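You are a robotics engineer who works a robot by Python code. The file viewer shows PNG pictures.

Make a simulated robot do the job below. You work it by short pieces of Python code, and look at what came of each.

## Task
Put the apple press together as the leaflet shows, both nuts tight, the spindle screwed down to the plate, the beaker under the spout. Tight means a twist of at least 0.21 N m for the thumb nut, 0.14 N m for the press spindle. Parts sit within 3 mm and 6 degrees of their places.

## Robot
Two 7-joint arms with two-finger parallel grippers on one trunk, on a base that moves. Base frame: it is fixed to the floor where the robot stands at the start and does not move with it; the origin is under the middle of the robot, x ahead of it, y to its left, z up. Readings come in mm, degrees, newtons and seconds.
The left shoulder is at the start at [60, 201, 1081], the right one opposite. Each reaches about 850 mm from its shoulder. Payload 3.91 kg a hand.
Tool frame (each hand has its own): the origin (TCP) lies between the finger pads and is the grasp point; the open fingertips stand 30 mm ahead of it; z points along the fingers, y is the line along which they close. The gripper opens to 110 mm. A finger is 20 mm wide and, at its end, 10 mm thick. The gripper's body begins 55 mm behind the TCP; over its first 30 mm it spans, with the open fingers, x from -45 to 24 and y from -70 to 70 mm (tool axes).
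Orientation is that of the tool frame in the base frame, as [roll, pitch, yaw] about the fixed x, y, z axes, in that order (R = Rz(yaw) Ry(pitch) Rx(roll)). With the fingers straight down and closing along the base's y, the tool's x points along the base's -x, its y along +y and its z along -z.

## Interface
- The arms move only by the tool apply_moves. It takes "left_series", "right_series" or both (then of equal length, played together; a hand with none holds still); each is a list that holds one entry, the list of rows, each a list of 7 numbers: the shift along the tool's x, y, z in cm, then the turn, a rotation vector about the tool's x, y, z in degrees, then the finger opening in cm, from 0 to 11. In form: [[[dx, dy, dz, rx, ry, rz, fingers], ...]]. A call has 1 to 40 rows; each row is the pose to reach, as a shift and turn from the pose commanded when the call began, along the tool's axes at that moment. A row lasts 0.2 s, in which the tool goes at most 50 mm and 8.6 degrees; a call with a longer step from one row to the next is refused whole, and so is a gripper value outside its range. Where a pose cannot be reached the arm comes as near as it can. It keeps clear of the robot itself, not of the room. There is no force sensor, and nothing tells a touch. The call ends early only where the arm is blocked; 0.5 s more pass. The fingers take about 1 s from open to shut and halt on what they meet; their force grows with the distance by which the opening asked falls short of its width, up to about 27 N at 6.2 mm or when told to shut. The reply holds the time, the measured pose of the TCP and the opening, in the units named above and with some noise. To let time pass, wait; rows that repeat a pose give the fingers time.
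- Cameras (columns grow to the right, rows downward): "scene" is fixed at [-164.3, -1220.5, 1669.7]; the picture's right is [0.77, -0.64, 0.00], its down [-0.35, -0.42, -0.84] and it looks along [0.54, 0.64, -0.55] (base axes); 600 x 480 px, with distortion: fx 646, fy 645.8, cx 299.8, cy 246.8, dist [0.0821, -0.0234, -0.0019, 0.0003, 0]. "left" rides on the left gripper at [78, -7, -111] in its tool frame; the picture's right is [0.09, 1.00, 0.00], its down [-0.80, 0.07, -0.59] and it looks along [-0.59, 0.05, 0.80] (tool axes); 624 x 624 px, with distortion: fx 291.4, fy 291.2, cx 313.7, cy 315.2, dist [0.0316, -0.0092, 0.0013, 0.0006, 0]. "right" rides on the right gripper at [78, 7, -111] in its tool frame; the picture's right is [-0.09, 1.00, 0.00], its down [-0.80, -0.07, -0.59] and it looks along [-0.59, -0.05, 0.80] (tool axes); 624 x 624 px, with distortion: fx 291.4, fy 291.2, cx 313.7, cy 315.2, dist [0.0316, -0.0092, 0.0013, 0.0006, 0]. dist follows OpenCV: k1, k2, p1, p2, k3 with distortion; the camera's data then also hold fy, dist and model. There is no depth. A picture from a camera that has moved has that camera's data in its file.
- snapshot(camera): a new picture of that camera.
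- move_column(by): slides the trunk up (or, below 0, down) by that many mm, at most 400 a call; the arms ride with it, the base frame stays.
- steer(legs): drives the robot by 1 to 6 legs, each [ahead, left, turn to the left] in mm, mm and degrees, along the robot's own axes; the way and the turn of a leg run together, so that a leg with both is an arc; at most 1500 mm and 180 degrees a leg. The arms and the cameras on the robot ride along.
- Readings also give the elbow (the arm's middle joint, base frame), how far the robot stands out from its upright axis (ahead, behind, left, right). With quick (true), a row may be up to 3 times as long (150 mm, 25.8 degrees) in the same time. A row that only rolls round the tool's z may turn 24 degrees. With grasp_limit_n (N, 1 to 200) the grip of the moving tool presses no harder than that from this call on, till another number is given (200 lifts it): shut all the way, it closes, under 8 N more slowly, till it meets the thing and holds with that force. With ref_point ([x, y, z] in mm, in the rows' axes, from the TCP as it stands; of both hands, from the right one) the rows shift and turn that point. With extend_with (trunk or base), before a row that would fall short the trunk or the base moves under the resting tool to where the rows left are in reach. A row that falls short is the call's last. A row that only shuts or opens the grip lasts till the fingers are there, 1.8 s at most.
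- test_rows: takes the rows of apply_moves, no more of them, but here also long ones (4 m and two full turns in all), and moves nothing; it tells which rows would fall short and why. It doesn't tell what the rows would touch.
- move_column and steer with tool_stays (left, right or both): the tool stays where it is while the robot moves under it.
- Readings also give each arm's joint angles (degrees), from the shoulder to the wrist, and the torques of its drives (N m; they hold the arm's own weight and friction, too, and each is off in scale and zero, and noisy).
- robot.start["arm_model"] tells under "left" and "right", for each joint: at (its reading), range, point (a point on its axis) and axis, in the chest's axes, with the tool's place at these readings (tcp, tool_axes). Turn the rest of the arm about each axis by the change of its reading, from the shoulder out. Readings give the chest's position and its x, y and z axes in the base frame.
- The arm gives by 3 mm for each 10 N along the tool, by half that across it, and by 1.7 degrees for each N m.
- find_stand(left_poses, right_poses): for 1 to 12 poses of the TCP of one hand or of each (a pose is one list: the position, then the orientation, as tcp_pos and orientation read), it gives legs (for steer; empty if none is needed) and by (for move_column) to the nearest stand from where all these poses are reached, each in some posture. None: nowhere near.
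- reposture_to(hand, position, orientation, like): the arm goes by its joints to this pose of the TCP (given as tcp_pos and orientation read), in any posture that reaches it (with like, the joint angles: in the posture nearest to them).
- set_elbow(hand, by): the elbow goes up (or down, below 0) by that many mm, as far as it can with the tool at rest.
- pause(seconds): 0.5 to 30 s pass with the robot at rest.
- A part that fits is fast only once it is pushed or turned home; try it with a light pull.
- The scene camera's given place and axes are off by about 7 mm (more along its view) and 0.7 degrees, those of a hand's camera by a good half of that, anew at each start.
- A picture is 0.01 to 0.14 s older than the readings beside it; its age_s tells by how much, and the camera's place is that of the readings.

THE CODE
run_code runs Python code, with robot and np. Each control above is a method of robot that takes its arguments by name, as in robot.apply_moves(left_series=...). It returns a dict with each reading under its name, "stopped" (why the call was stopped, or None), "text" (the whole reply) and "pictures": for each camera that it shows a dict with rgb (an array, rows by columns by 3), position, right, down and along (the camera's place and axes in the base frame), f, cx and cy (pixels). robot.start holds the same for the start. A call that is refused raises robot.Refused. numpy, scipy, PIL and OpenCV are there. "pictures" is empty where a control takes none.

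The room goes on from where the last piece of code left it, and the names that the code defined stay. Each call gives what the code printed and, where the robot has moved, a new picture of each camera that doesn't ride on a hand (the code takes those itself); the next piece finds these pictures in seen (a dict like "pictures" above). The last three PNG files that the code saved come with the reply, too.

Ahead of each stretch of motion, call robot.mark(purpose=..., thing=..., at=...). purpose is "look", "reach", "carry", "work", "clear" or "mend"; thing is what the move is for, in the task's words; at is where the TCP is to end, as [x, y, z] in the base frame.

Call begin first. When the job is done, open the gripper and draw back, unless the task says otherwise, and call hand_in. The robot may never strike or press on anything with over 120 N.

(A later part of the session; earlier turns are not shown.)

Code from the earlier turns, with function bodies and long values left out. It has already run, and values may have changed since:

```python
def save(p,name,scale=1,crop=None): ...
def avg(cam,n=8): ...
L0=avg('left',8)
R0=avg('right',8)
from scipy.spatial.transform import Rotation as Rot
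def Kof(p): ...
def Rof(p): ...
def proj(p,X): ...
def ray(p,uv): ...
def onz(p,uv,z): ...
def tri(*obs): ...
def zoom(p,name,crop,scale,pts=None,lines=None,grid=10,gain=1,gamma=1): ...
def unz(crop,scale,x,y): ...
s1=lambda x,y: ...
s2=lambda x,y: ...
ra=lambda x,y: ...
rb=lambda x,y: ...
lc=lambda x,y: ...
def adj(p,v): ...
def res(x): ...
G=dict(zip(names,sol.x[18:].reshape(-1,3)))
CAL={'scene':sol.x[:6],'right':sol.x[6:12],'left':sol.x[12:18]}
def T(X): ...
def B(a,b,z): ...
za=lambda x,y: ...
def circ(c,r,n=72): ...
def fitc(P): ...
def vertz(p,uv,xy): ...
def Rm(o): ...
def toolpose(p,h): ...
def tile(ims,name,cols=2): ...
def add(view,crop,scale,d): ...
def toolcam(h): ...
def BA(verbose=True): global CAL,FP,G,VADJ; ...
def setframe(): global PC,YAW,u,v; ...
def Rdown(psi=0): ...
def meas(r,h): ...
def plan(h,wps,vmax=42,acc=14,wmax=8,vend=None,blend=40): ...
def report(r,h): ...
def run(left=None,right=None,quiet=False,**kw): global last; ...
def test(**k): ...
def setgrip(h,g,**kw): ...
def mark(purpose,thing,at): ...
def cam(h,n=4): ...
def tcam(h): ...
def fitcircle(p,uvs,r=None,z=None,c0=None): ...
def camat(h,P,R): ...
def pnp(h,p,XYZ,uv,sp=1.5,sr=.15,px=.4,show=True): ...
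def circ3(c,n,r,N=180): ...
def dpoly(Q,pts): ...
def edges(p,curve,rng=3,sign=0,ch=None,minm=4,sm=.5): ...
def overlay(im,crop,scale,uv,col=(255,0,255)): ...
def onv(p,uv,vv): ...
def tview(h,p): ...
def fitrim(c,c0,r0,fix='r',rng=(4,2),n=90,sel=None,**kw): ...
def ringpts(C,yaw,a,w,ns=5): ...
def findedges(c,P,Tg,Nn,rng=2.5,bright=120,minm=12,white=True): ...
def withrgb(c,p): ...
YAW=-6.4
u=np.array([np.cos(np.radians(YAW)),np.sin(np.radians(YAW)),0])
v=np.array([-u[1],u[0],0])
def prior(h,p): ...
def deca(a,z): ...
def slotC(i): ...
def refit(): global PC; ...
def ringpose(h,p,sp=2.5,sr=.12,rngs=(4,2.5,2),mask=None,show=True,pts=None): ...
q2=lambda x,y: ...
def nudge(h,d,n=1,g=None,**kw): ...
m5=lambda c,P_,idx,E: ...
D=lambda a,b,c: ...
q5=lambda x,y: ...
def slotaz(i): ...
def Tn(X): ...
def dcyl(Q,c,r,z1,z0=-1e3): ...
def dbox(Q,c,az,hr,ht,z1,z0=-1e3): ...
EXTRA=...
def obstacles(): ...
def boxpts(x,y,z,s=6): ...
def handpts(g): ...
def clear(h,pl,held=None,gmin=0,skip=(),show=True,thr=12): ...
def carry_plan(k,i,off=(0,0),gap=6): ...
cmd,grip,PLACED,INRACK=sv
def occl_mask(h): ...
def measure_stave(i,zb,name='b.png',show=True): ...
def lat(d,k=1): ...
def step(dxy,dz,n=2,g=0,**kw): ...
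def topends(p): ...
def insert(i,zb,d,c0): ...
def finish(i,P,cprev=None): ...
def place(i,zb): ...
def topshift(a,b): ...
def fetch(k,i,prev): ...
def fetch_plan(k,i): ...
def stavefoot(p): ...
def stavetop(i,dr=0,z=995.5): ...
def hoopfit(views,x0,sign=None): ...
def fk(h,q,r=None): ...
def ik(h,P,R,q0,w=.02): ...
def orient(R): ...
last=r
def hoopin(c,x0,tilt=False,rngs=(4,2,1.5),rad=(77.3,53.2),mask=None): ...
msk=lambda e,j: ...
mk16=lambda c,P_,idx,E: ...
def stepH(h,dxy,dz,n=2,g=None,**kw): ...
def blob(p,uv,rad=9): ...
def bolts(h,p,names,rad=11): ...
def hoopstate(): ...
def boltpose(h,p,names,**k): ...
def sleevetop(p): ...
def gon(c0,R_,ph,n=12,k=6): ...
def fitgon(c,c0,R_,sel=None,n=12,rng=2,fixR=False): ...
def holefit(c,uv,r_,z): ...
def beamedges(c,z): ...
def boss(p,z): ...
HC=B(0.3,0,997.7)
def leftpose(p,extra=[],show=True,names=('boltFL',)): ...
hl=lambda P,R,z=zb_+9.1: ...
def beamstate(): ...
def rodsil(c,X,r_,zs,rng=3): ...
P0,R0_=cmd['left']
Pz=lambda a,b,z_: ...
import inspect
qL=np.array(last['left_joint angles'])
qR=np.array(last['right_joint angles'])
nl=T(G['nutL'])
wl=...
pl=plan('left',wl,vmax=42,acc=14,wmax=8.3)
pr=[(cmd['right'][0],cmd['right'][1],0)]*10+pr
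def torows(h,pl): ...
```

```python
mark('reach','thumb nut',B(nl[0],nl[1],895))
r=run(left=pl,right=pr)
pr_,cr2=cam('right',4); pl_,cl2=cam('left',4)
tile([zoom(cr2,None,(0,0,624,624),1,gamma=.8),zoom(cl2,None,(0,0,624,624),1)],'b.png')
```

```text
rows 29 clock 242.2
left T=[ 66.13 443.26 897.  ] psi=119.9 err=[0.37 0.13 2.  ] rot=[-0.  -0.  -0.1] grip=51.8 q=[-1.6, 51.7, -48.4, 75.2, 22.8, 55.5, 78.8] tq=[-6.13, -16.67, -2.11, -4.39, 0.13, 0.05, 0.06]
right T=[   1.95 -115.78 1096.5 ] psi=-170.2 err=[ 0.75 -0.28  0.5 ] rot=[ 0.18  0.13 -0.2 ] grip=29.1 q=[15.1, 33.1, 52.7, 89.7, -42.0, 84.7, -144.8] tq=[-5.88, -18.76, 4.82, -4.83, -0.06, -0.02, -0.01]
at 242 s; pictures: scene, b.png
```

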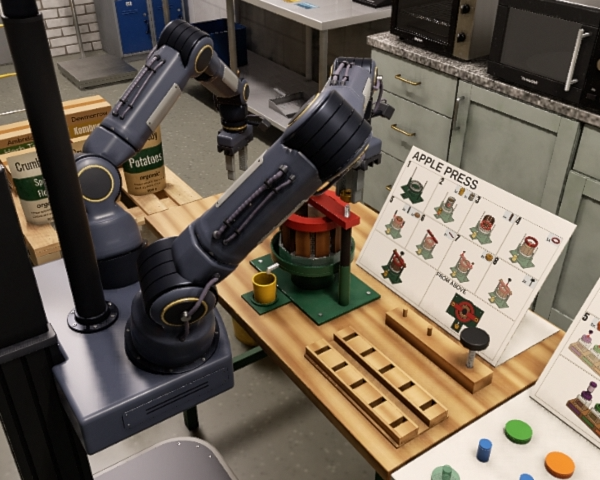

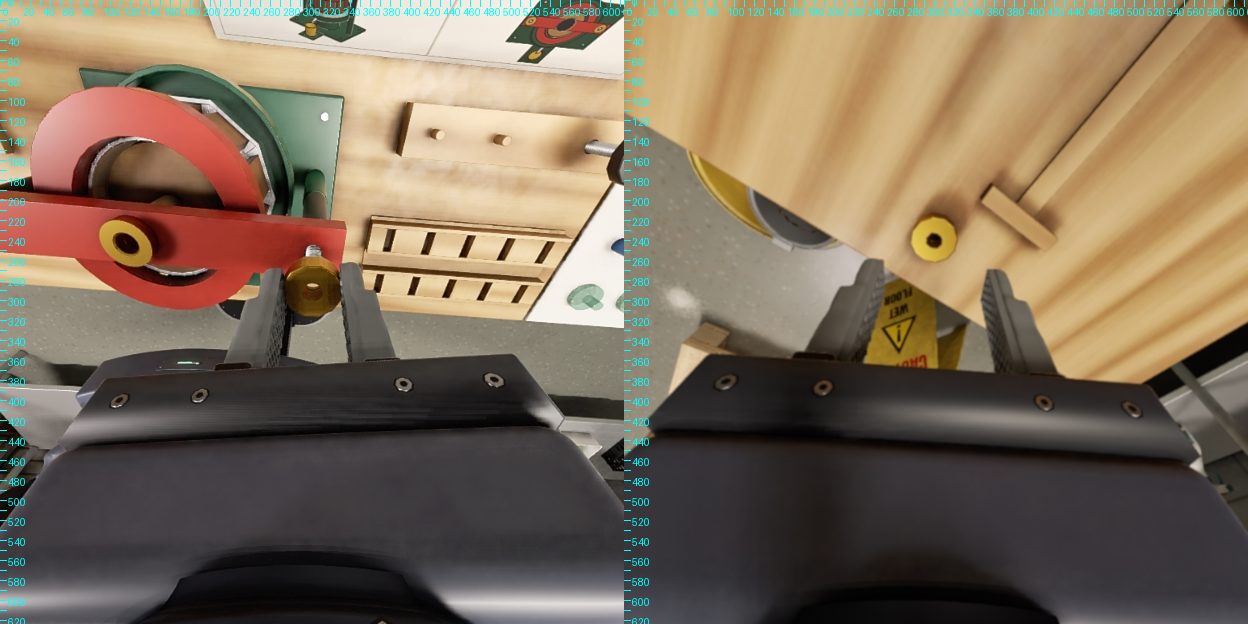

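```python
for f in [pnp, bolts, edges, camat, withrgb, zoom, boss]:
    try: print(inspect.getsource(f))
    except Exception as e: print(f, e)
P,R,c=boltpose('right',pr_,['boltBR'],sp=1.,sr=.1,px=.25)[:3] if False else (None,None,None)
P0,R0=prior('right',pr_); c=withrgb(camat('right',P0,R0),pr_)
print(T(P0))
tile([zoom(c,None,(270,215,360,325),6,gamma=.7,lines=[circ(B(-.25,-115,1029),5.75),circ(B(-.25,-115,1029),5),circ(B(-.25,-115,1051.3),5)]),zoom(c,None,(85,200,175,290),6,gamma=.8,lines=[circ(B(0,0,1038),15),circ(B(0,0,1038),7.5)])],'b.png')
```

```text
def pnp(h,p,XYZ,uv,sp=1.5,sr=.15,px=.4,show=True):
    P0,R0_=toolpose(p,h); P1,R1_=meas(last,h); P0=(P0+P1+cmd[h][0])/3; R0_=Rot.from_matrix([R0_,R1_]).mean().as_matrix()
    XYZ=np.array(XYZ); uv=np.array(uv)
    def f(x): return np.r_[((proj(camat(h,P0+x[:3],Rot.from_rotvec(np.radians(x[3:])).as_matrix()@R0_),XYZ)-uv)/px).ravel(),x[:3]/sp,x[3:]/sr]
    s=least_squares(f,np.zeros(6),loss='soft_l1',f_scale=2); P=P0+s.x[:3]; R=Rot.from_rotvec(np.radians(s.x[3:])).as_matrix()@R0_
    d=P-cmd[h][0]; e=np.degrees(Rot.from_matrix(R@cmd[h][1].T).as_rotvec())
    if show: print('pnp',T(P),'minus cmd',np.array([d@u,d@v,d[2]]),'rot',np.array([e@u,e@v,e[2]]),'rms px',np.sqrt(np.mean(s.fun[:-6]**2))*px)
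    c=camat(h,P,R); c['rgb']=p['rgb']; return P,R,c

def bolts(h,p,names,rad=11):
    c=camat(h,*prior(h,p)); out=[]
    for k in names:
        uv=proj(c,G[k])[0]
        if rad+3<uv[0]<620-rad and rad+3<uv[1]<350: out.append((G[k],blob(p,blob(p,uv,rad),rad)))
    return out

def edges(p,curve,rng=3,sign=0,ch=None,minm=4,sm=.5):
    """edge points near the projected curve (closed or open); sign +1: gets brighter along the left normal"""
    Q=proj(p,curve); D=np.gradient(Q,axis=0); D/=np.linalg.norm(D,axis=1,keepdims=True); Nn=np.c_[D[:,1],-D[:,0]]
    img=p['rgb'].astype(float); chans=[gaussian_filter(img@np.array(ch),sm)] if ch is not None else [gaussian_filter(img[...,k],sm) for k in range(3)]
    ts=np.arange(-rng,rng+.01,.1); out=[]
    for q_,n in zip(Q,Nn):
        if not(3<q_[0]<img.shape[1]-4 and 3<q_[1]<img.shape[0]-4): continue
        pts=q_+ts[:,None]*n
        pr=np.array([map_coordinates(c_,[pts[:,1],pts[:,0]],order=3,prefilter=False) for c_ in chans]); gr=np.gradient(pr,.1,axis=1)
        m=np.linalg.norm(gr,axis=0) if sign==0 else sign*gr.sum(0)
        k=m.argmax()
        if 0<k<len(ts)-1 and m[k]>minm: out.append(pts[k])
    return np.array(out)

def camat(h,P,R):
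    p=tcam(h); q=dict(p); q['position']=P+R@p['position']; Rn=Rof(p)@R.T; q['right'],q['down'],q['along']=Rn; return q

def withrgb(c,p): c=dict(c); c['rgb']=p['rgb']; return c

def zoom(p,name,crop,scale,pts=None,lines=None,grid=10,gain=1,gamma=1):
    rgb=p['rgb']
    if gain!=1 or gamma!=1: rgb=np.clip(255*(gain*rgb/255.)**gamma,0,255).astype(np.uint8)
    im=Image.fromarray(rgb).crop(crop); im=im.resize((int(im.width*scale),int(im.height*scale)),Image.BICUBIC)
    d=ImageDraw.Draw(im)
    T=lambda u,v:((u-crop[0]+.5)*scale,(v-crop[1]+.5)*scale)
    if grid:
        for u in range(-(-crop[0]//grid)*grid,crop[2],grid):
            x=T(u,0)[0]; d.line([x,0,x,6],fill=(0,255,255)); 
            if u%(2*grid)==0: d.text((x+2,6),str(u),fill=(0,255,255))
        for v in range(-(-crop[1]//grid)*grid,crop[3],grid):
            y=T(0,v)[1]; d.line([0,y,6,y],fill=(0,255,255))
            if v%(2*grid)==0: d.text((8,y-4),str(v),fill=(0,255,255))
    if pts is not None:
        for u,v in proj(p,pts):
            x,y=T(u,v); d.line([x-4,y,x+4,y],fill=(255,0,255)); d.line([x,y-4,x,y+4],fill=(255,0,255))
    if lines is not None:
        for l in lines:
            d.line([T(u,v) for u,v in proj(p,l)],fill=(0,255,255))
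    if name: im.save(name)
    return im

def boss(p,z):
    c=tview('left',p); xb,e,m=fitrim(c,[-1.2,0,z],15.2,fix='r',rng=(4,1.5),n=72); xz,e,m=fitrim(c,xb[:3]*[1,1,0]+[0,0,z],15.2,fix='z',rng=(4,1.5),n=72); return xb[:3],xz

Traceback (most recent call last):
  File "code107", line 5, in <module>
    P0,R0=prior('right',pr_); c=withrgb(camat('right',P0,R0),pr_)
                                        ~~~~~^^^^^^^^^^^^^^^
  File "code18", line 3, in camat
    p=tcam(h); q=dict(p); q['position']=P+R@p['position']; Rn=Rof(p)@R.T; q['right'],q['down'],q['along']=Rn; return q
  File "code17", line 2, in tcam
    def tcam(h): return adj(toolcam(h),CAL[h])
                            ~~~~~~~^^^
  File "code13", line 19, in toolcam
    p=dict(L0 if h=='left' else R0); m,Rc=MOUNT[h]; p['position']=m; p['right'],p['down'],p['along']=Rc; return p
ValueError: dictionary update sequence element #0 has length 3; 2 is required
at 242 s; pictures: none, as the robot has not moved
```

```python
R0=dict(pr_); print({k:(x if k!='rgb' else None) for k,x in R0.items()}); print({k:(x if k!='rgb' else None) for k,x in L0.items()})
print(CAL)
Pp,Rp=prior('right',pr_); c=withrgb(camat('right',Pp,Rp),pr_)
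print(T(Pp))
tile([zoom(c,None,(270,215,360,325),6,gamma=.7,lines=[circ(B(-.25,-115,1029),5.75),circ(B(-.25,-115,1029),5),circ(B(-.25,-115,1051.3),5)]),zoom(c,None,(85,200,175,290),6,gamma=.8,lines=[circ(B(0,0,1038),15),circ(B(0,0,1038),7.5)])],'b.png')
```

```text
{'position': array([ 698.6, -454.8, 1208. ]), 'right': array([-0.03, -1.  , -0.  ]), 'down': array([-0.8 ,  0.02,  0.6 ]), 'along': array([-0.6 ,  0.02, -0.8 ]), 'f': 291.4, 'cx': 313.7, 'cy': 315.2, 'fy': 291.2, 'dist': array([ 0.03, -0.01,  0.  ,  0.  ,  0.  ]), 'model': 'radial', 'age_s': 0.026, 'rgb': None}
{'position': array([ 297. ,   15.2, 1246.8]), 'right': array([-0.09,  1.  ,  0.  ]), 'down': array([0.8 , 0.07, 0.59]), 'along': array([ 0.59,  0.05, -0.8 ]), 'f': 291.4, 'cx': 313.7, 'cy': 315.2, 'fy': 291.2, 'dist': array([ 0.03, -0.01,  0.  ,  0.  ,  0.  ]), 'model': 'radial', 'age_s': 0.035, 'rgb': None}
{'scene': array([-5.7 ,  2.45, -9.05, -0.03, -0.77, -0.58]), 'right': array([ 2.31, -1.78, -3.01,  0.05,  0.51,  0.1 ]), 'left': array([ 3.11, -0.99,  2.63, -0.26,  0.29,  0.6 ])}
[   1.35 -115.39 1096.59]
at 242 s; pictures: b.png
```

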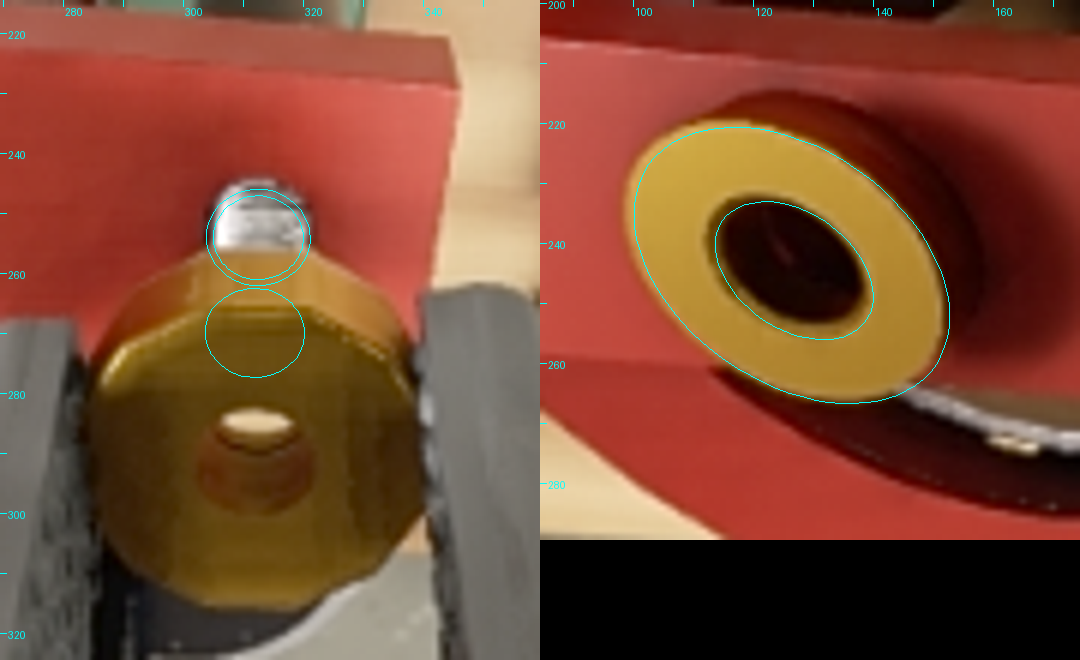

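```python
Pq,Rq,c=boltpose('right',pr_,['boltBR'],sp=1.2,sr=.1,px=.25)
xb,e,m=fitrim(c,B(0,0,1038),15.2,fix='r',rng=(4,2),n=72); print('boss r fixed',T(xb[:3]),m)
xb,e,m=fitrim(c,B(0,0,1038),15.2,fix='z',rng=(4,2),n=72); print('boss z fixed',T(xb[:3]),xb[3],m)
xh,e,m=fitrim(c,B(0,0,1038),7.5,fix='z',rng=(4,2),n=72); print('boss hole',T(xh[:3]),xh[3],m)
xr,e,m=fitrim(c,B(0,-115,1029),5.6,fix='rz',rng=(3,1.5),n=72,sel=lambda e:e[:,1]<255); print('rod hole',T(xr[:3]),m)
print('HC',T(HC))
for r_ in(77.3,53.2):
    x,e,m=fitrim(c,HC,r_,fix='rz',rng=(4,2),n=120,sel=lambda e:e[:,1]<188); print('hoop',T(x[:3]),m)
print(rodsil(c,B(-.25,-115,0),5,np.linspace(1027,1031,8),rng=2))
ct=tview('right',pr_); x,e,m=fitrim(ct,[0,0,18.3],5.5,fix='z',rng=(3,1.5),n=48); print('nut hole in tool',x,m)
tile([zoom(c,None,(290,235,335,305),9,gamma=.7,lines=[circ(B(-.25,-115,1029),5.75),circ(B(-.25,-115,1029),5),circ(B(-.25,-115,1051.3),5)]),zoom(ct,None,(290,235,335,305),9,gamma=.6,lines=[circ([0,0,18.3],5.5),circ([0,0,33.3],5.5)])],'b.png')
```

```text
pnp [   1.14 -116.11 1096.62] minus cmd [-0.06 -0.61  0.62] rot [ 0.19  0.18 -0.2 ] rms px 0.02423425519795057
boss r fixed [  -0.3     0.53 1036.98] 0.09588845256279058
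boss z fixed [   0.19   -0.14 1038.  ] 15.110009889368705 0.09588568543654802
boss hole [   0.84   -0.15 1038.  ] 7.246619941224755 0.3752933024213129
rod hole [   0.97 -116.22 1029.  ] 0.31583777434124427
HC [  0.3  -0.  997.7]
hoop [ -0.19  -0.05 997.7 ] 0.3402706233834138
hoop [  0.45   0.29 997.7 ] 0.2812713461811557
(array([ 0.04, -1.  ]), np.float64(1.0100659225147202), np.float64(5.042343003333492))
nut hole in tool [-0.09 -0.07 18.3   5.45] 0.13308797431415179
at 242 s; pictures: b.png
```

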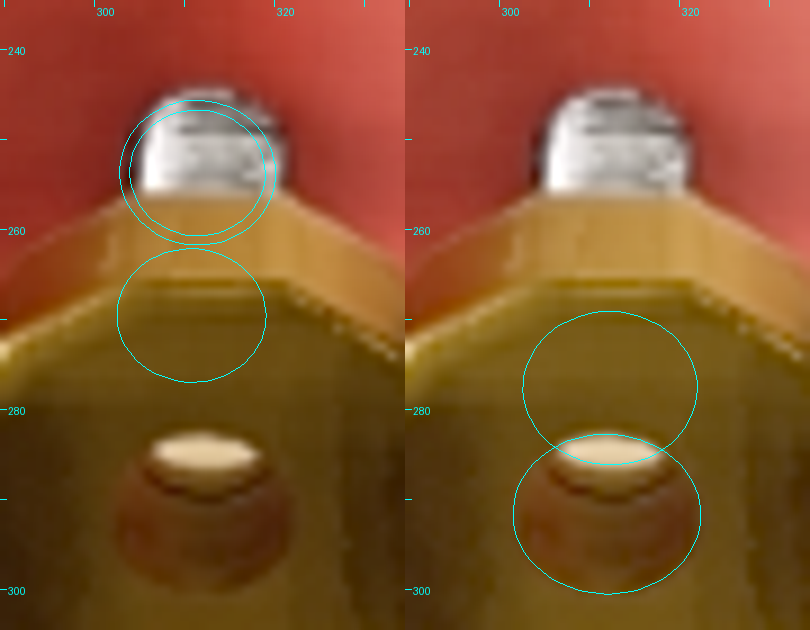

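```python
Pp,Rp=prior('left',pl_); cL=withrgb(camat('left',Pp,Rp),pl_); print(T(Pp))
c0=onz(cL,(310,239),816.3); print(T(c0))
y,e,m=fitgon(cL,c0,16.1); print(T(np.r_[y[:2],816.3]),y[2:],m)
x,e2,m=fitrim(cL,np.r_[y[:2],816.3],5.5,fix='z',rng=(3,1.5),n=48); print('hole',T(x[:3]),x[3],m)
zoom(cL,'b.png',(275,205,345,275),10,lines=[gon([y[0],y[1],816.3],y[2],y[3],12),circ(x[:3],x[3])]);
```

```text
[ 65.66 443.24 896.5 ]
[ 68.02 441.35 816.3 ]
[ 67.19 442.09 816.3 ] [15.91  3.4 ] 0.23016452037804996
hole [ 67.59 442.28 816.3 ] 5.0408712083194605 0.10628414632760368
at 242 s; pictures: b.png
```

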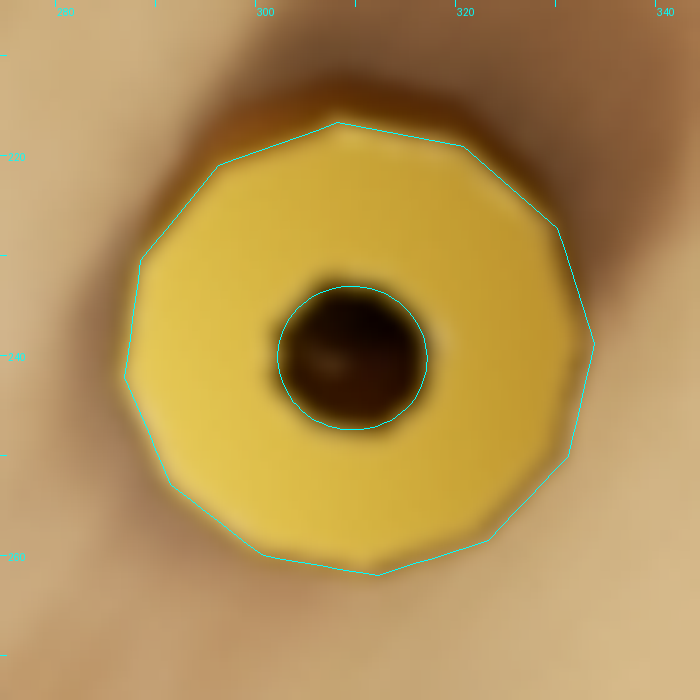

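```python
mark('carry','thumb nut',B(0.8,-115.5,1082))
pl=plan('left',[dict(p=B(66.9,442.4,850),R=Rdown(114.8),g=46,b=10),dict(p=B(66.9,442.4,838),v=8)],vmax=24,acc=10)
P_=cmd['right'][0]; Rr=cmd['right'][1]
pr=[(P_-0.4*u+[0,0,-4],Rr,0),(P_-0.4*u+[0,0,-8],Rr,0),(P_-0.4*u+[0,0,-11],Rr,0),(P_-0.4*u+[0,0,-13],Rr,0),(P_-0.4*u+[0,0,-14.5],Rr,0)]
r=run(left=pl,right=pr)
pr_,cr2=cam('right',4); pl_,cl2=cam('left',4)
ct=tview('right',pr_); tl=tview('left',pl_)
y,e,m=fitgon(tl,np.array([0,0,21.7]),16.0); print('left nut in tool',y,m)
x,e2,m=fitrim(tl,np.r_[y[:2],21.7],5.3,fix='z',rng=(3,1.5),n=48); print('hole',x,m)
Pq,Rq,c=boltpose('right',pr_,['boltBR'],sp=1.2,sr=.1,px=.25)
xb,e,m=fitrim(c,B(0,0,1038),15.15,fix='r',rng=(4,2),n=72); print('boss r fixed',T(xb[:3]),m)
tile([zoom(ct,None,(270,235,355,325),6,gamma=.6,lines=[circ([0,0,18.3],5.5),circ([0,0,33.3],5.5)]),zoom(tl,None,(265,235,355,325),6,lines=[gon([y[0],y[1],21.7],y[2],y[3],12)])],'b.png')
```

```text
rows 5 clock 243.6
left T=[ 67.14 442.36 839.3 ] psi=114.9 err=[ 0.24 -0.04  1.3 ] rot=[-0.31 -0.04  0.1 ] grip=46.7 q=[3.1, 57.0, -43.9, 74.4, 24.2, 49.6, 73.1] tq=[-5.64, -17.58, -1.74, -3.65, 0.27, -0.08, -0.01]
right T=[   0.77 -115.11 1081.8 ] psi=-170.2 err=[-0.03  0.39  0.3 ] rot=[ 0.08  0.12 -0.2 ] grip=29.1 q=[15.6, 33.8, 52.0, 91.7, -42.8, 82.4, -144.0] tq=[-5.84, -19.21, 4.86, -4.43, 0.01, -0.09, 0.06]
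left nut in tool [ 0.39  0.29 15.31 15.45] 0.13760557173353727
hole [ 0.26  0.44 21.7   5.15] 0.19763342604779222
pnp [  -0.1  -115.12 1081.19] minus cmd [-0.9   0.38 -0.31] rot [ 0.08  0.12 -0.23] rms px 0.023998443092320472
boss r fixed [  -0.28    0.75 1037.57] 0.09541532133002151
at 244 s; pictures: scene, b.png
```

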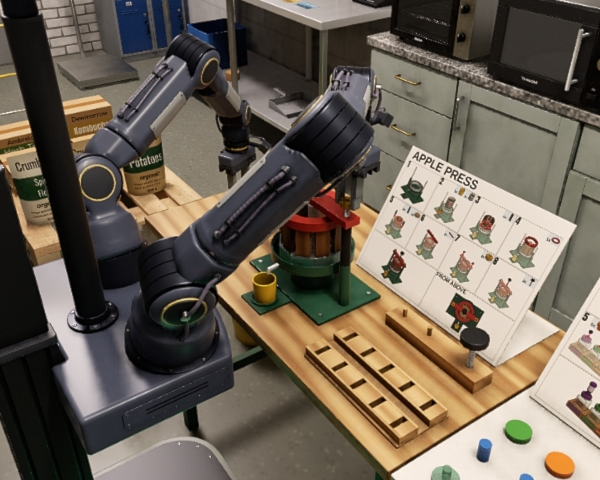

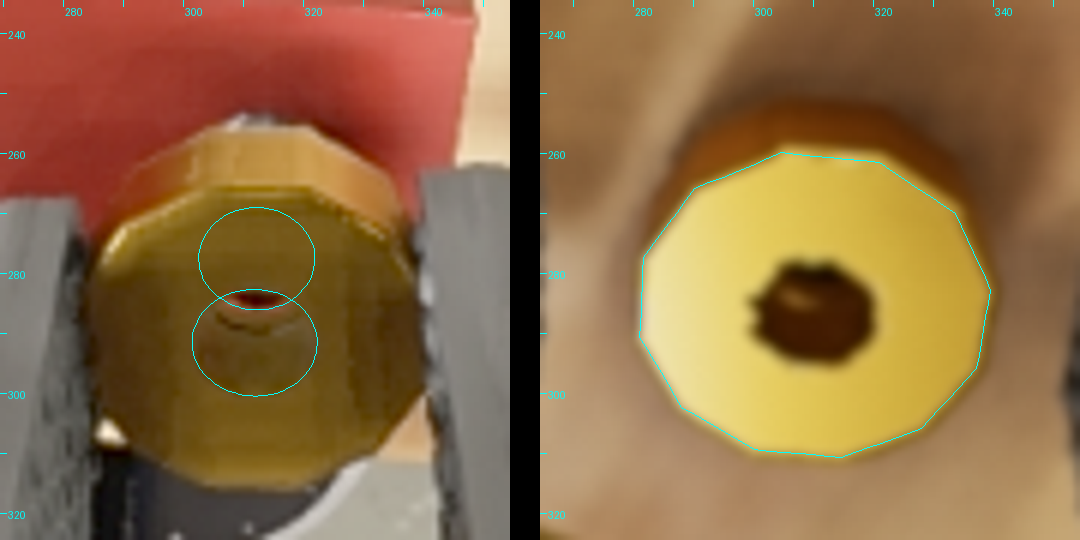

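```python
mark('reach','thumb nut',B(66.9,442.4,834))
Pl,Rl=cmd['left']; P_,Rr=cmd['right']
pl=[(Pl+[0,0,-3],Rl,42),(Pl+[0,0,-4],Rl,36)]
pr=[(P_+[0,0,-1.5],Rr,0),(P_+[0,0,-3],Rr,0)]
r=run(left=pl,right=pr)
r=setgrip('left',0)
pr_,cr2=cam('right',4); pl_,cl2=cam('left',4)
ct=tview('right',pr_); tl=tview('left',pl_)
y,e,m=fitgon(tl,np.array([0,0,18.5]),15.4); print('left nut in tool',y,m)
x,e2,m=fitrim(tl,np.r_[y[:2],18.5],5.3,fix='z',rng=(3,1.5),n=48); print('hole',x,m)
Pq,Rq,c=boltpose('right',pr_,['boltBR'],sp=1.2,sr=.1,px=.25)
xb,e,m=fitrim(c,B(0,0,1038),15.15,fix='r',rng=(4,2),n=72); print('boss r fixed',T(xb[:3]),m)
tile([zoom(ct,None,(270,235,355,325),6,gamma=.6,lines=[circ([0,0,18.3],5.5),circ([0,0,33.3],5.5)]),zoom(tl,None,(265,235,355,325),6,lines=[gon([y[0],y[1],18.5],y[2],y[3],12)])],'b.png')
```

```text
rows 2 clock 244.3
left T=[ 68.14 441.47 836.  ] psi=114.9 err=[ 1.24 -0.93  2.  ] rot=[-0.36  0.06  0.1 ] grip=35.8 q=[3.3, 57.5, -43.7, 74.4, 24.4, 49.2, 73.1] tq=[-6.27, -17.3, -2.0, -3.18, 0.2, -0.1, 0.06]
right T=[   0.35 -115.86 1078.7 ] psi=-170.2 err=[-0.45 -0.36  0.2 ] rot=[ 0.08  0.12 -0.2 ] grip=29.1 q=[15.6, 33.9, 51.9, 91.8, -43.0, 82.2, -144.1] tq=[-5.61, -18.58, 4.91, -4.83, 0.01, -0.04, 0.03]
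rows 1 clock 245.1
left T=[ 69.08 442.08 835.8 ] psi=114.9 err=[ 2.18 -0.32  1.8 ] rot=[ 0.08 -0.18  0.1 ] grip=29.1 q=[3.1, 57.4, -43.8, 74.7, 24.3, 48.6, 73.1] tq=[-6.17, -17.56, -1.89, -3.79, 0.2, 0.05, 0.04]
left nut in tool [-0.31  0.01 15.44 23.25] 0.271704144141053
hole [-0.52  0.02 18.5   5.18] 0.2093783974801744
pnp [   0.43 -115.79 1079.06] minus cmd [-0.37 -0.29  0.56] rot [ 0.11  0.12 -0.22] rms px 0.01331126014307395
boss r fixed [  -0.43    0.71 1037.  ] 0.09720492050929647
at 245 s; pictures: scene, b.png
```

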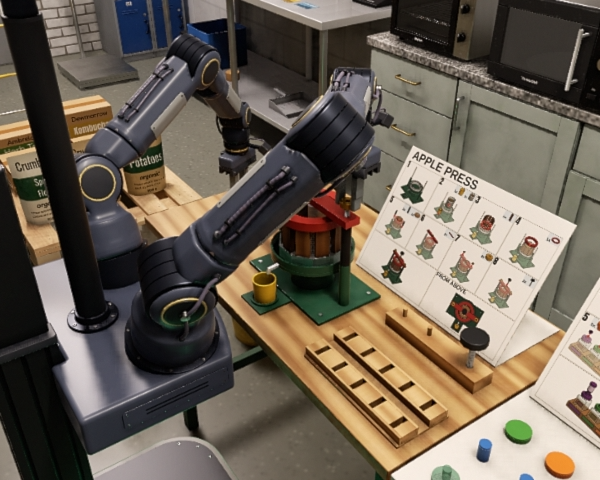

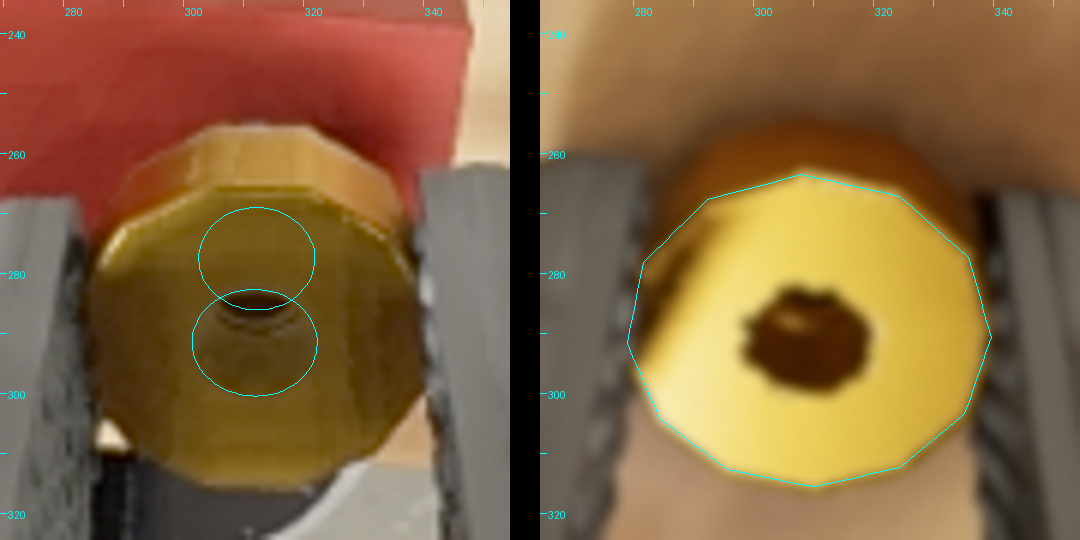

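```python
mark('carry','thumb nut',B(-1.1,115.8,1096))
nutpts=np.array([[15.5*np.cos(a),15.5*np.sin(a),z] for a in np.arange(0,6.28,.5) for z in(18.5,33.6)])
pl=plan('left',[dict(p=B(64,430,900),R=Rdown(116),b=40),dict(p=B(22,240,1110),R=Rdown(128),b=70),dict(p=B(1,132,1112),R=Rdown(135),b=15),dict(p=B(-1.1,115.8,1095),v=12)],vmax=44,acc=14)
P_,Rr=cmd['right']
pr=[(P_+[0,0,-min(5,1.25*(i+1))],Rr,0) for i in range(len(pl))]
clear('left',pl,nutpts,gmin=29,thr=25); rr=test(left=pl,right=pr)
if 'every row' in rr['text']:
    r=run(left=pl,right=pr)
    pr_,cr2=cam('right',4); pl_,cl2=cam('left',4)
    tile([zoom(cr2,None,(0,0,624,624),1,gamma=.8),zoom(cl2,None,(0,0,624,624),1)],'b.png')
```

```text
clearance {'postL': (13.9, 14)}
every row is in reach
rows 15 clock 249.0
left T=[   1.11  114.16 1095.8 ] psi=134.7 err=[ 2.21 -1.64  0.8 ] rot=[ 0.    0.14 -0.3 ] grip=29.1 q=[-63.9, 40.0, -64.8, 89.6, 16.3, 73.4, 134.8] tq=[-4.13, -9.28, -1.54, -5.4, 0.16, -0.02, 0.0]
right T=[   0.79 -117.12 1073.  ] psi=-170.2 err=[-0.01 -1.62 -0.5 ] rot=[ 0.18  0.13 -0.2 ] grip=29.1 q=[15.7, 34.3, 51.6, 92.4, -43.3, 81.3, -143.8] tq=[-5.4, -18.52, 4.61, -4.34, -0.05, 0.31, 0.02]
at 249 s; pictures: scene, b.png
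```

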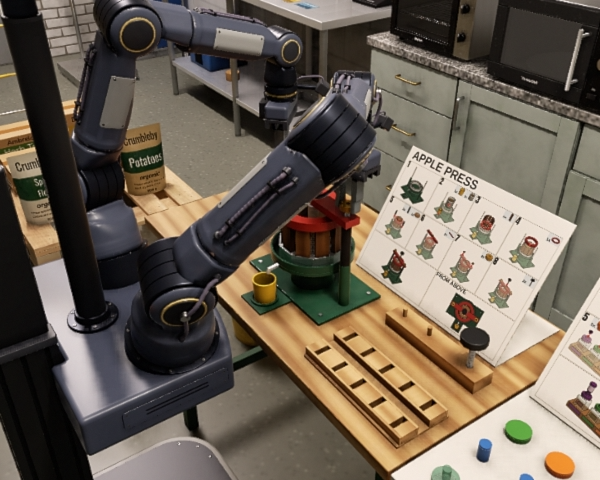

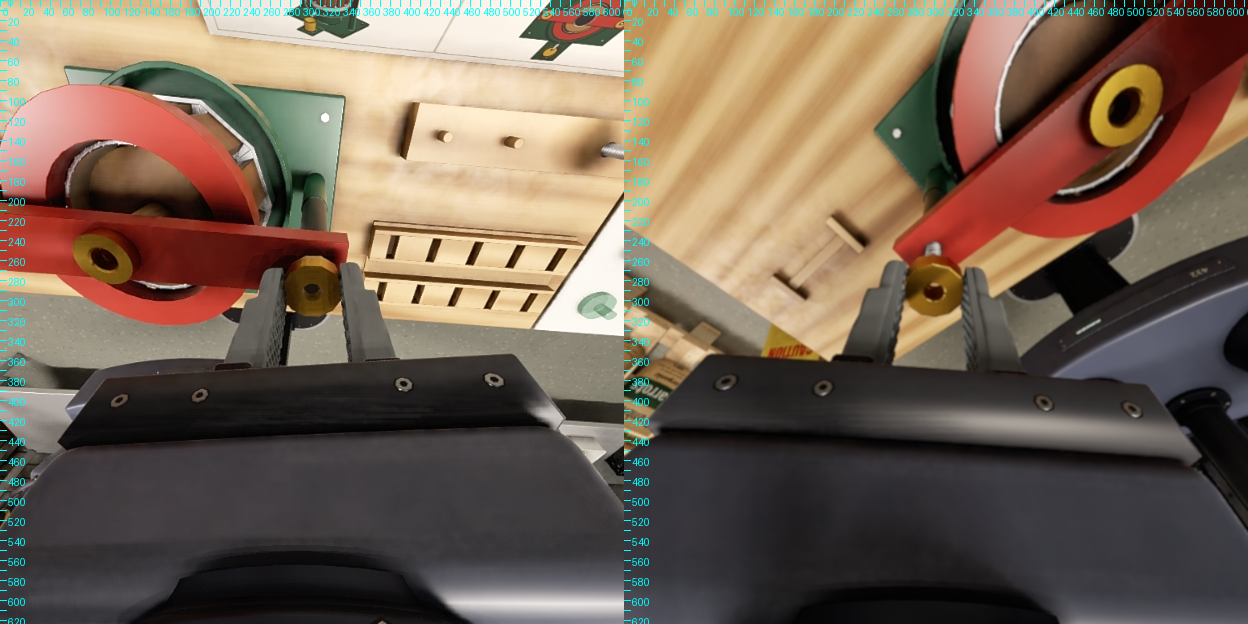

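```python
Pq,Rq,c=boltpose('left',pl_,['boltBL'],sp=1.2,sr=.1,px=.25)
xb,e,m=fitrim(c,B(0,0,1038),15.15,fix='r',rng=(4,2),n=72); print('boss r fixed',T(xb[:3]),m)
xb,e,m=fitrim(c,B(0,0,1037.6),15.2,fix='z',rng=(4,2),n=72); print('boss z fixed',T(xb[:3]),xb[3],m)
xr,e,m=fitrim(c,B(0,115.3,1028.7),5.6,fix='rz',rng=(3,1.5),n=72,sel=lambda e:e[:,1]<253); print('rod hole',T(xr[:3]),m)
print(rodsil(c,B(-.1,115.3,0),5,np.linspace(1027,1031,8),rng=3))
tl=tview('left',pl_); x,e,m=fitrim(tl,[0,0,18.5],5.5,fix='z',rng=(3,1.5),n=48); print('nut hole in tool',x,m)
tile([zoom(c,None,(280,230,340,320),7,gamma=.7,lines=[circ(xr[:3],5.6),circ(B(-.1,115.3,1028.7),5)]),zoom(tl,None,(280,230,340,320),7,gamma=.6,lines=[circ([0,0,18.5],5.5),circ([0,0,33.5],5.5)])],'b.png')
```

```text
pnp [  -1.    113.96 1095.61] minus cmd [ 0.1  -1.84  0.61] rot [ 0.01  0.19 -0.26] rms px 0.02896622058080563
boss r fixed [  -0.65   -0.42 1037.24] 0.09736408899653295
boss z fixed [  -0.53   -0.29 1037.6 ] 15.119767544091864 0.10403828473401587
rod hole [  -0.61  114.49 1028.7 ] 0.40826905814034953
(array([-0.69, -0.72]), np.float64(0.28672982327610086), np.float64(4.894676091877541))
nut hole in tool [-0.35 -0.03 18.5   5.12] 0.18417081630717597
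at 249 s; pictures: b.png
```

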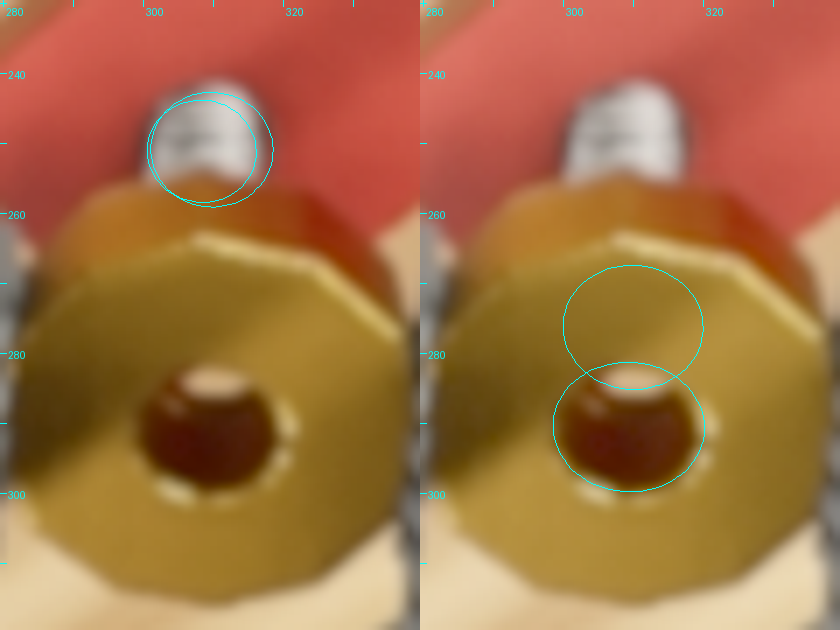

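```python
mark('carry','thumb nut',B(-0.7,116.1,1081))
Pl,Rl=cmd['left']; P_,Rr=cmd['right']; dl=0.4*u+0.3*v
pl=[(Pl+dl+[0,0,-z_],Rl,0) for z_ in(3,7,10,12.5,14.5)]
pr=[(P_+[0,0,-z_],Rr,0) for z_ in(1,2,3,4,5)]
r=run(left=pl,right=pr)
def nutstate(show=True):
    global pr_,pl_
    pr_,_=cam('right',4); pl_,_=cam('left',4); ims=[]
    for h,p in(('left',pl_),('right',pr_)):
        c=withrgb(camat(h,*prior(h,p)),p); t_=tview(h,p)
        x,e,m=fitrim(t_,[0,0,18.4],5.3,fix='z',rng=(3,1.5),n=48); print(h,'nut hole in tool',x,round(m,2))
        uv=proj(c,B(0,0,1037.6))[0]
        if 35<uv[0]<590 and 35<uv[1]<320:
            xb,e,m=fitrim(c,B(0,0,1037.6),15.15,fix='r',rng=(4,2),n=72); print('   boss',T(xb[:3]),round(m,2),'tool',T(prior(h,p)[0]))
        ims.append(zoom(t_,None,(265,230,355,325),6,gamma=.65))
    if show: tile(ims,'b.png')
nutstate()
```

```text
rows 5 clock 250.3
left T=[   1.44  115.71 1083.5 ] psi=135.1 err=[ 2.14 -0.39  3.  ] rot=[-0.21 -0.21  0.1 ] grip=29.1 q=[-63.3, 40.5, -64.4, 91.3, 17.0, 70.9, 134.5] tq=[-3.28, -9.0, -1.99, -3.02, -0.13, 0.44, 0.0]
right T=[   1.11 -116.38 1067.6 ] psi=-170.2 err=[ 0.31 -0.88 -0.9 ] rot=[ 0.43 -0.13 -0.2 ] grip=28.8 q=[16.0, 34.4, 51.5, 93.2, -43.6, 80.2, -143.6] tq=[-4.5, -19.69, 4.38, -3.45, 0.14, 1.04, -0.03]
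left nut hole in tool [-0.39 -0.05 18.4   5.08] 0.1
   boss [   0.32    0.35 1037.14] 0.1 tool [   0.56  116.06 1082.4 ]
right nut hole in tool [-0.17 -0.07 18.4   4.11] 0.15
   boss [   0.55    1.21 1037.39] 0.09 tool [   1.36 -115.35 1068.43]
at 250 s; pictures: scene, b.png
```

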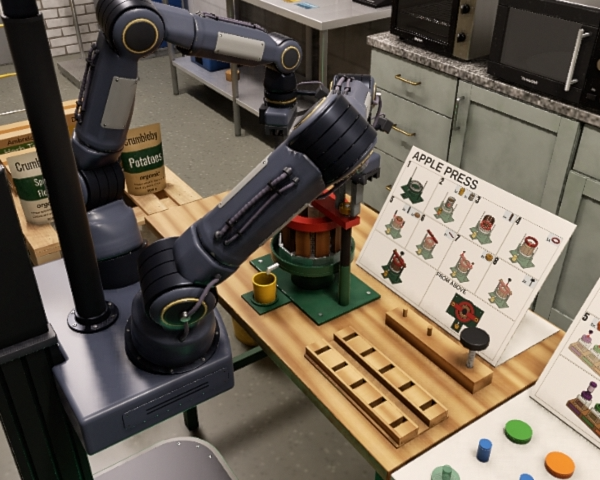

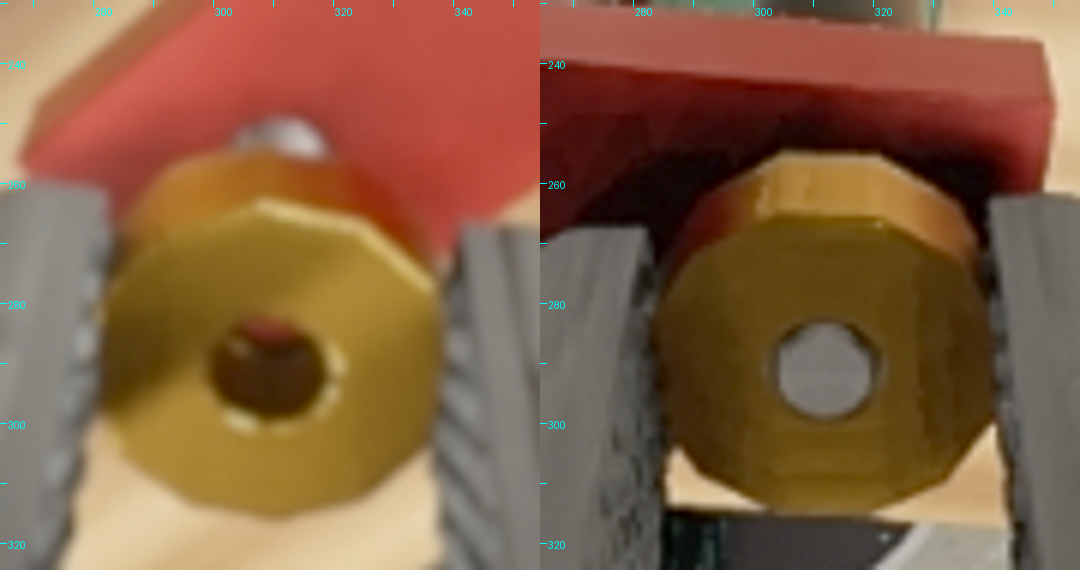

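```python
def jac(h,q,off=(0,0,26)):
    P,R,_=fk(h,q); X=P+R@np.array(off); J=np.zeros((6,7))
    for i in range(7):
        q2=np.array(q,float); q2[i]+=.05; P2,R2,_=fk(h,q2); J[:3,i]=(P2+R2@np.array(off)-X)/np.radians(.05)/1000; J[3:,i]=Rot.from_matrix(R2@R.T).as_rotvec()/np.radians(.05)
    return J
def wrench(h,tq0,r=None,off=(0,0,26)):
    r=r or last; J=jac(h,r[h+'_joint angles'],off); d=np.array(r[h+'_joint torques'])-np.array(tq0)
    w=1/np.array([.5,.6,.4,.4,.06,.06]); F=np.linalg.lstsq(J[:3,:6].T*w[:,None],-d[:6]*w,rcond=None)[0]
    return np.array([F@u,F@v,F[2]])   # force ON the hand
TQ0={'right':[-5.7,-18.8,4.85,-4.6,-.02,-.05,.03],'left':[-4.13,-9.6,-1.54,-5.2,.16,-.04,0.02]}
for h in TQ0: print(h,wrench(h,TQ0[h])); print(jac(h,last[h+'_joint angles']).round(2))
Pq,Rq,c=boltpose('left',pl_,['boltBL'],sp=1.2,sr=.1,px=.25)
xb,e,m=fitrim(c,B(0,0,1037.6),15.15,fix='r',rng=(4,2),n=72); print('boss r fixed',T(xb[:3]),m)
xr,e,m=fitrim(c,B(0,115.3,1028.7),5.6,fix='rz',rng=(3,1.5),n=72,sel=lambda e:e[:,1]<254); print('rod hole',T(xr[:3]),m)
Pq,Rq,c=boltpose('right',pr_,['boltBR'],sp=1.2,sr=.1,px=.25)
xb,e,m=fitrim(c,B(0,0,1037.6),15.15,fix='r',rng=(4,2),n=72); print('boss r fixed',T(xb[:3]),m)
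```

```text
right [ 3.79  2.97 -0.86]
[[ 0.02 -0.04 -0.01 -0.31 -0.15 -0.18  0.  ]
 [-0.38  0.15  0.31  0.06  0.17 -0.15  0.  ]
 [-0.14 -0.34  0.21 -0.22  0.   -0.    0.  ]
 [ 0.04  0.38  0.49 -0.38  0.76 -0.64  0.01]
 [ 0.34  0.86 -0.49  0.63  0.63  0.77  0.01]
 [-0.94  0.33  0.72  0.68 -0.16  0.   -1.  ]]
left [ 2.1  -1.39  3.81]
[[ 0.12 -0.03 -0.13 -0.3  -0.02 -0.23 -0.  ]
 [ 0.36 -0.04 -0.35  0.14 -0.22  0.02 -0.  ]
 [-0.14 -0.25 -0.09 -0.28  0.   -0.   -0.  ]
 [ 0.04  0.94 -0.26  0.19 -0.94  0.1  -0.  ]
 [ 0.34  0.31  0.32  0.94  0.1   0.99  0.  ]
 [ 0.94 -0.16 -0.91  0.27  0.32 -0.    1.  ]]
pnp [  -0.9   115.61 1082.32] minus cmd [-0.2  -0.49  1.82] rot [-0.19 -0.1   0.16] rms px 0.04093305665418837
boss r fixed [  -1.16   -0.08 1037.12] 0.11426596433360195
rod hole [   0.21  114.56 1028.7 ] 0.10475848137984395
pnp [   0.32 -115.79 1068.48] minus cmd [-0.48 -0.29 -0.02] rot [ 0.5  -0.09 -0.2 ] rms px 0.028059584594612406
boss r fixed [  -0.47    0.74 1037.44] 0.0956449829824378
at 250 s; pictures: none, as the robot has not moved
```

```python
Pl,Rl=cmd['left']; P_,Rr=cmd['right']; dl=0.9*u-0.8*v; dr=0.6*u+0.5*v
pl=[(Pl+dl*.7+[0,0,.5],Rl,0),(Pl+dl+[0,0,-.5],Rl,0),(Pl+dl+[0,0,-3],Rl,0)]
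pr=[(P_+dr+[0,0,-z_],Rr,0) for z_ in(.5,1.7,3)]
r=run(left=pl,right=pr)
for h in TQ0: print(h,wrench(h,TQ0[h]))
nutstate()
```

```text
rows 3 clock 251.2
left T=[   1.26  114.68 1079.3 ] psi=135.2 err=[ 1.06 -0.62  1.8 ] rot=[-0.    0.14  0.2 ] grip=29.1 q=[-62.8, 41.0, -64.0, 91.3, 17.2, 70.7, 134.4] tq=[-3.31, -9.49, -1.76, -4.97, 0.03, -0.13, 0.01]
right T=[   1.11 -116.38 1067.5 ] psi=-170.2 err=[-0.29 -1.38  2.  ] rot=[ 0.53 -0.11 -0.2 ] grip=28.8 q=[16.0, 34.6, 51.5, 93.1, -43.6, 80.2, -143.7] tq=[-3.96, -14.8, 2.82, -3.12, -0.08, 0.68, -0.02]
right [1.9  2.32 7.75]
left [-0.4  -0.65  1.18]
left nut hole in tool [-0.31 -0.04 18.4   5.1 ] 0.11
   boss [   0.31   -0.21 1036.7 ] 0.1 tool [   0.9   115.35 1078.3 ]
right nut hole in tool [-0.19 -0.05 18.4   4.09] 0.13
   boss [   0.82    1.37 1036.42] 0.08 tool [   1.56 -115.18 1067.39]
at 251 s; pictures: scene, b.png
```

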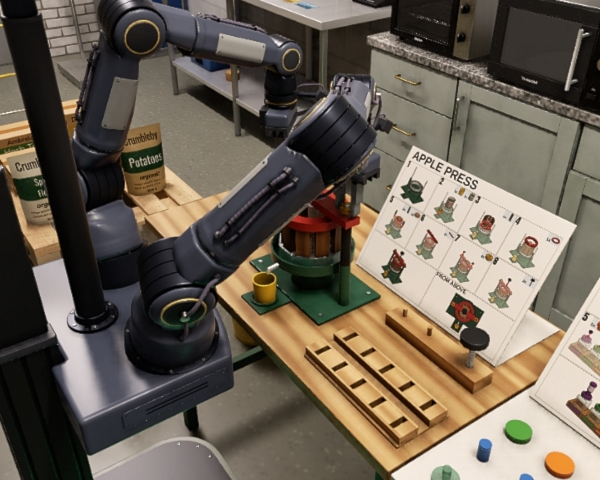

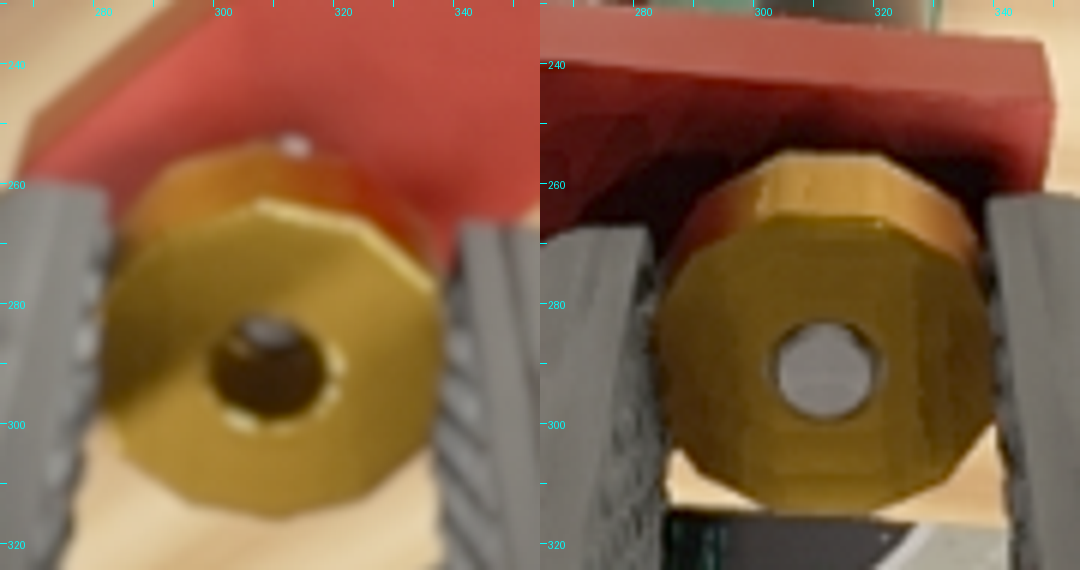

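```python
mark('carry','thumb nut',B(0.2,115.3,1066))
Pl,Rl=cmd['left']
pl=[(Pl+[0,0,-z_],Rl,0) for z_ in(3,7,10,12)]
r=run(left=pl)
for h in TQ0: print(h,wrench(h,TQ0[h]))
nutstate()
def roll(h,deg,step=23.5,g=None,ramp=True):
    P_,R_=cmd[h]; g=grip[h] if g is None else g; a=abs(deg)
    n=int(np.ceil((a+(step if ramp and a>2*step else 0))/step)); w=np.ones(n)
    if ramp and n>2: w[0]=w[-1]=.5
    s=np.cumsum(w)/w.sum()*deg
    return [(P_,Rot.from_rotvec([0,0,np.radians(x)]).as_matrix()@R_,g) for x in s]
test(left=roll('left',-150),right=roll('right',-150));
test(left=roll('left',-300),right=roll('right',-300));
```

```text
rows 4 clock 252.2
left T=[   1.36  113.78 1068.7 ] psi=135.0 err=[ 1.16 -1.52  3.2 ] rot=[-0.07  0.07 -0.  ] grip=29.1 q=[-62.1, 41.7, -63.3, 92.4, 17.8, 68.9, 133.9] tq=[-2.21, -7.77, -1.19, -3.65, 0.09, -0.23, 0.07]
right [2.08 2.35 8.16]
left [-0.86 -0.41  7.22]
left nut hole in tool [-0.51  0.05 18.4   4.05] 0.11
   boss [  -0.42   -0.32 1036.88] 0.1 tool [   0.76  114.7  1067.78]
right nut hole in tool [-0.18 -0.06 18.4   4.1 ] 0.13
   boss [   0.8     1.32 1036.46] 0.08 tool [   1.57 -115.18 1067.38]
every row is in reach
every row is in reach
at 252 s; pictures: scene, b.png
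```

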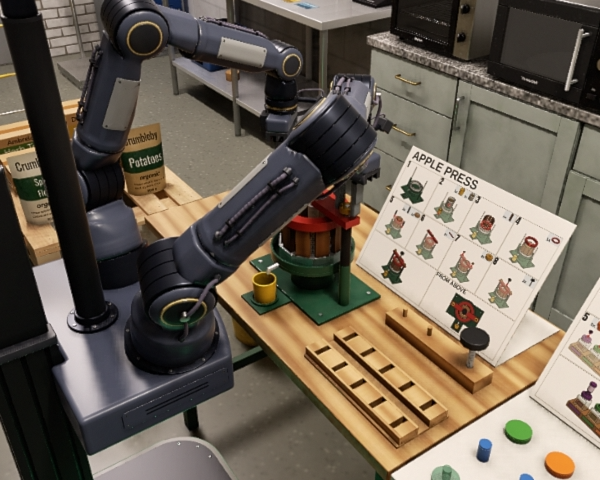

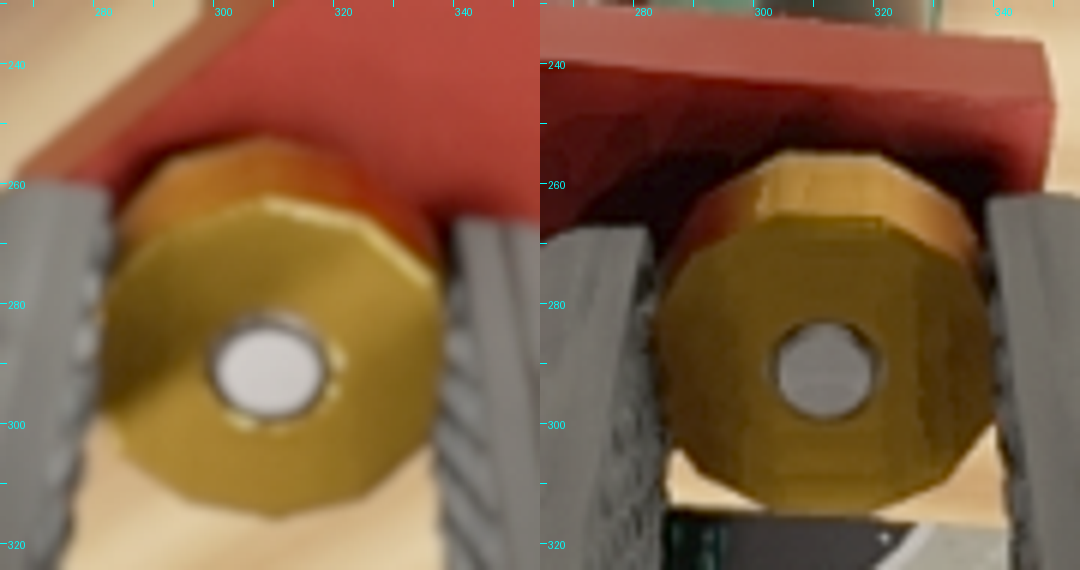

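```python
def rd(n=12):
    rs=[robot.snapshot(camera='scene') for _ in range(n)]; o={}
    for h in('left','right'):
        o[h]=dict(tq=np.mean([x[h+'_joint torques'] for x in rs],0),P=np.mean([x[h+'_tcp_pos'] for x in rs],0),yaw=np.mean([x[h+'_orientation'][2] for x in rs]),q=np.mean([x[h+'_joint angles'] for x in rs],0),g=np.mean([x[h+'_grip_width'] for x in rs]))
        ps=(o[h]['yaw']-YAW)%360-180; pc=(np.degrees(np.arctan2(cmd[h][1][1,0],cmd[h][1][0,0]))-YAW)%360-180
        print(h,'T',T(o[h]['P']),'cmd',T(cmd[h][0]),'psi %.1f lag %.2f'%(ps,(ps-pc+180)%360-180),'q7 %.1f'%o[h]['q'][6],'g %.1f'%o[h]['g'],'tq',o[h]['tq'].round(3))
    return o
print([k for k in robot.snapshot(camera='scene') if 'left' in k])
o0=rd()
mark('work','thumb nut',B(0,-115,1066))
r=run(left=roll('left',-150),right=roll('right',-150))
o1=rd()
for h in TQ0: print(h,wrench(h,TQ0[h]))
nutstate()
```

```text
[]
Traceback (most recent call last):
  File "code119", line 9, in <module>
    o0=rd()
  File "code119", line 4, in rd
    o[h]=dict(tq=np.mean([x[h+'_joint torques'] for x in rs],0),P=np.mean([x[h+'_tcp_pos'] for x in rs],0),yaw=np.mean([x[h+'_orientation'][2] for x in rs]),q=np.mean([x[h+'_joint angles'] for x in rs],0),g=np.mean([x[h+'_grip_width'] for x in rs]))
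                          ~^^^^^^^^^^^^^^^^^^^^
KeyError: 'left_joint torques'
at 252 s; pictures: none, as the robot has not moved
```

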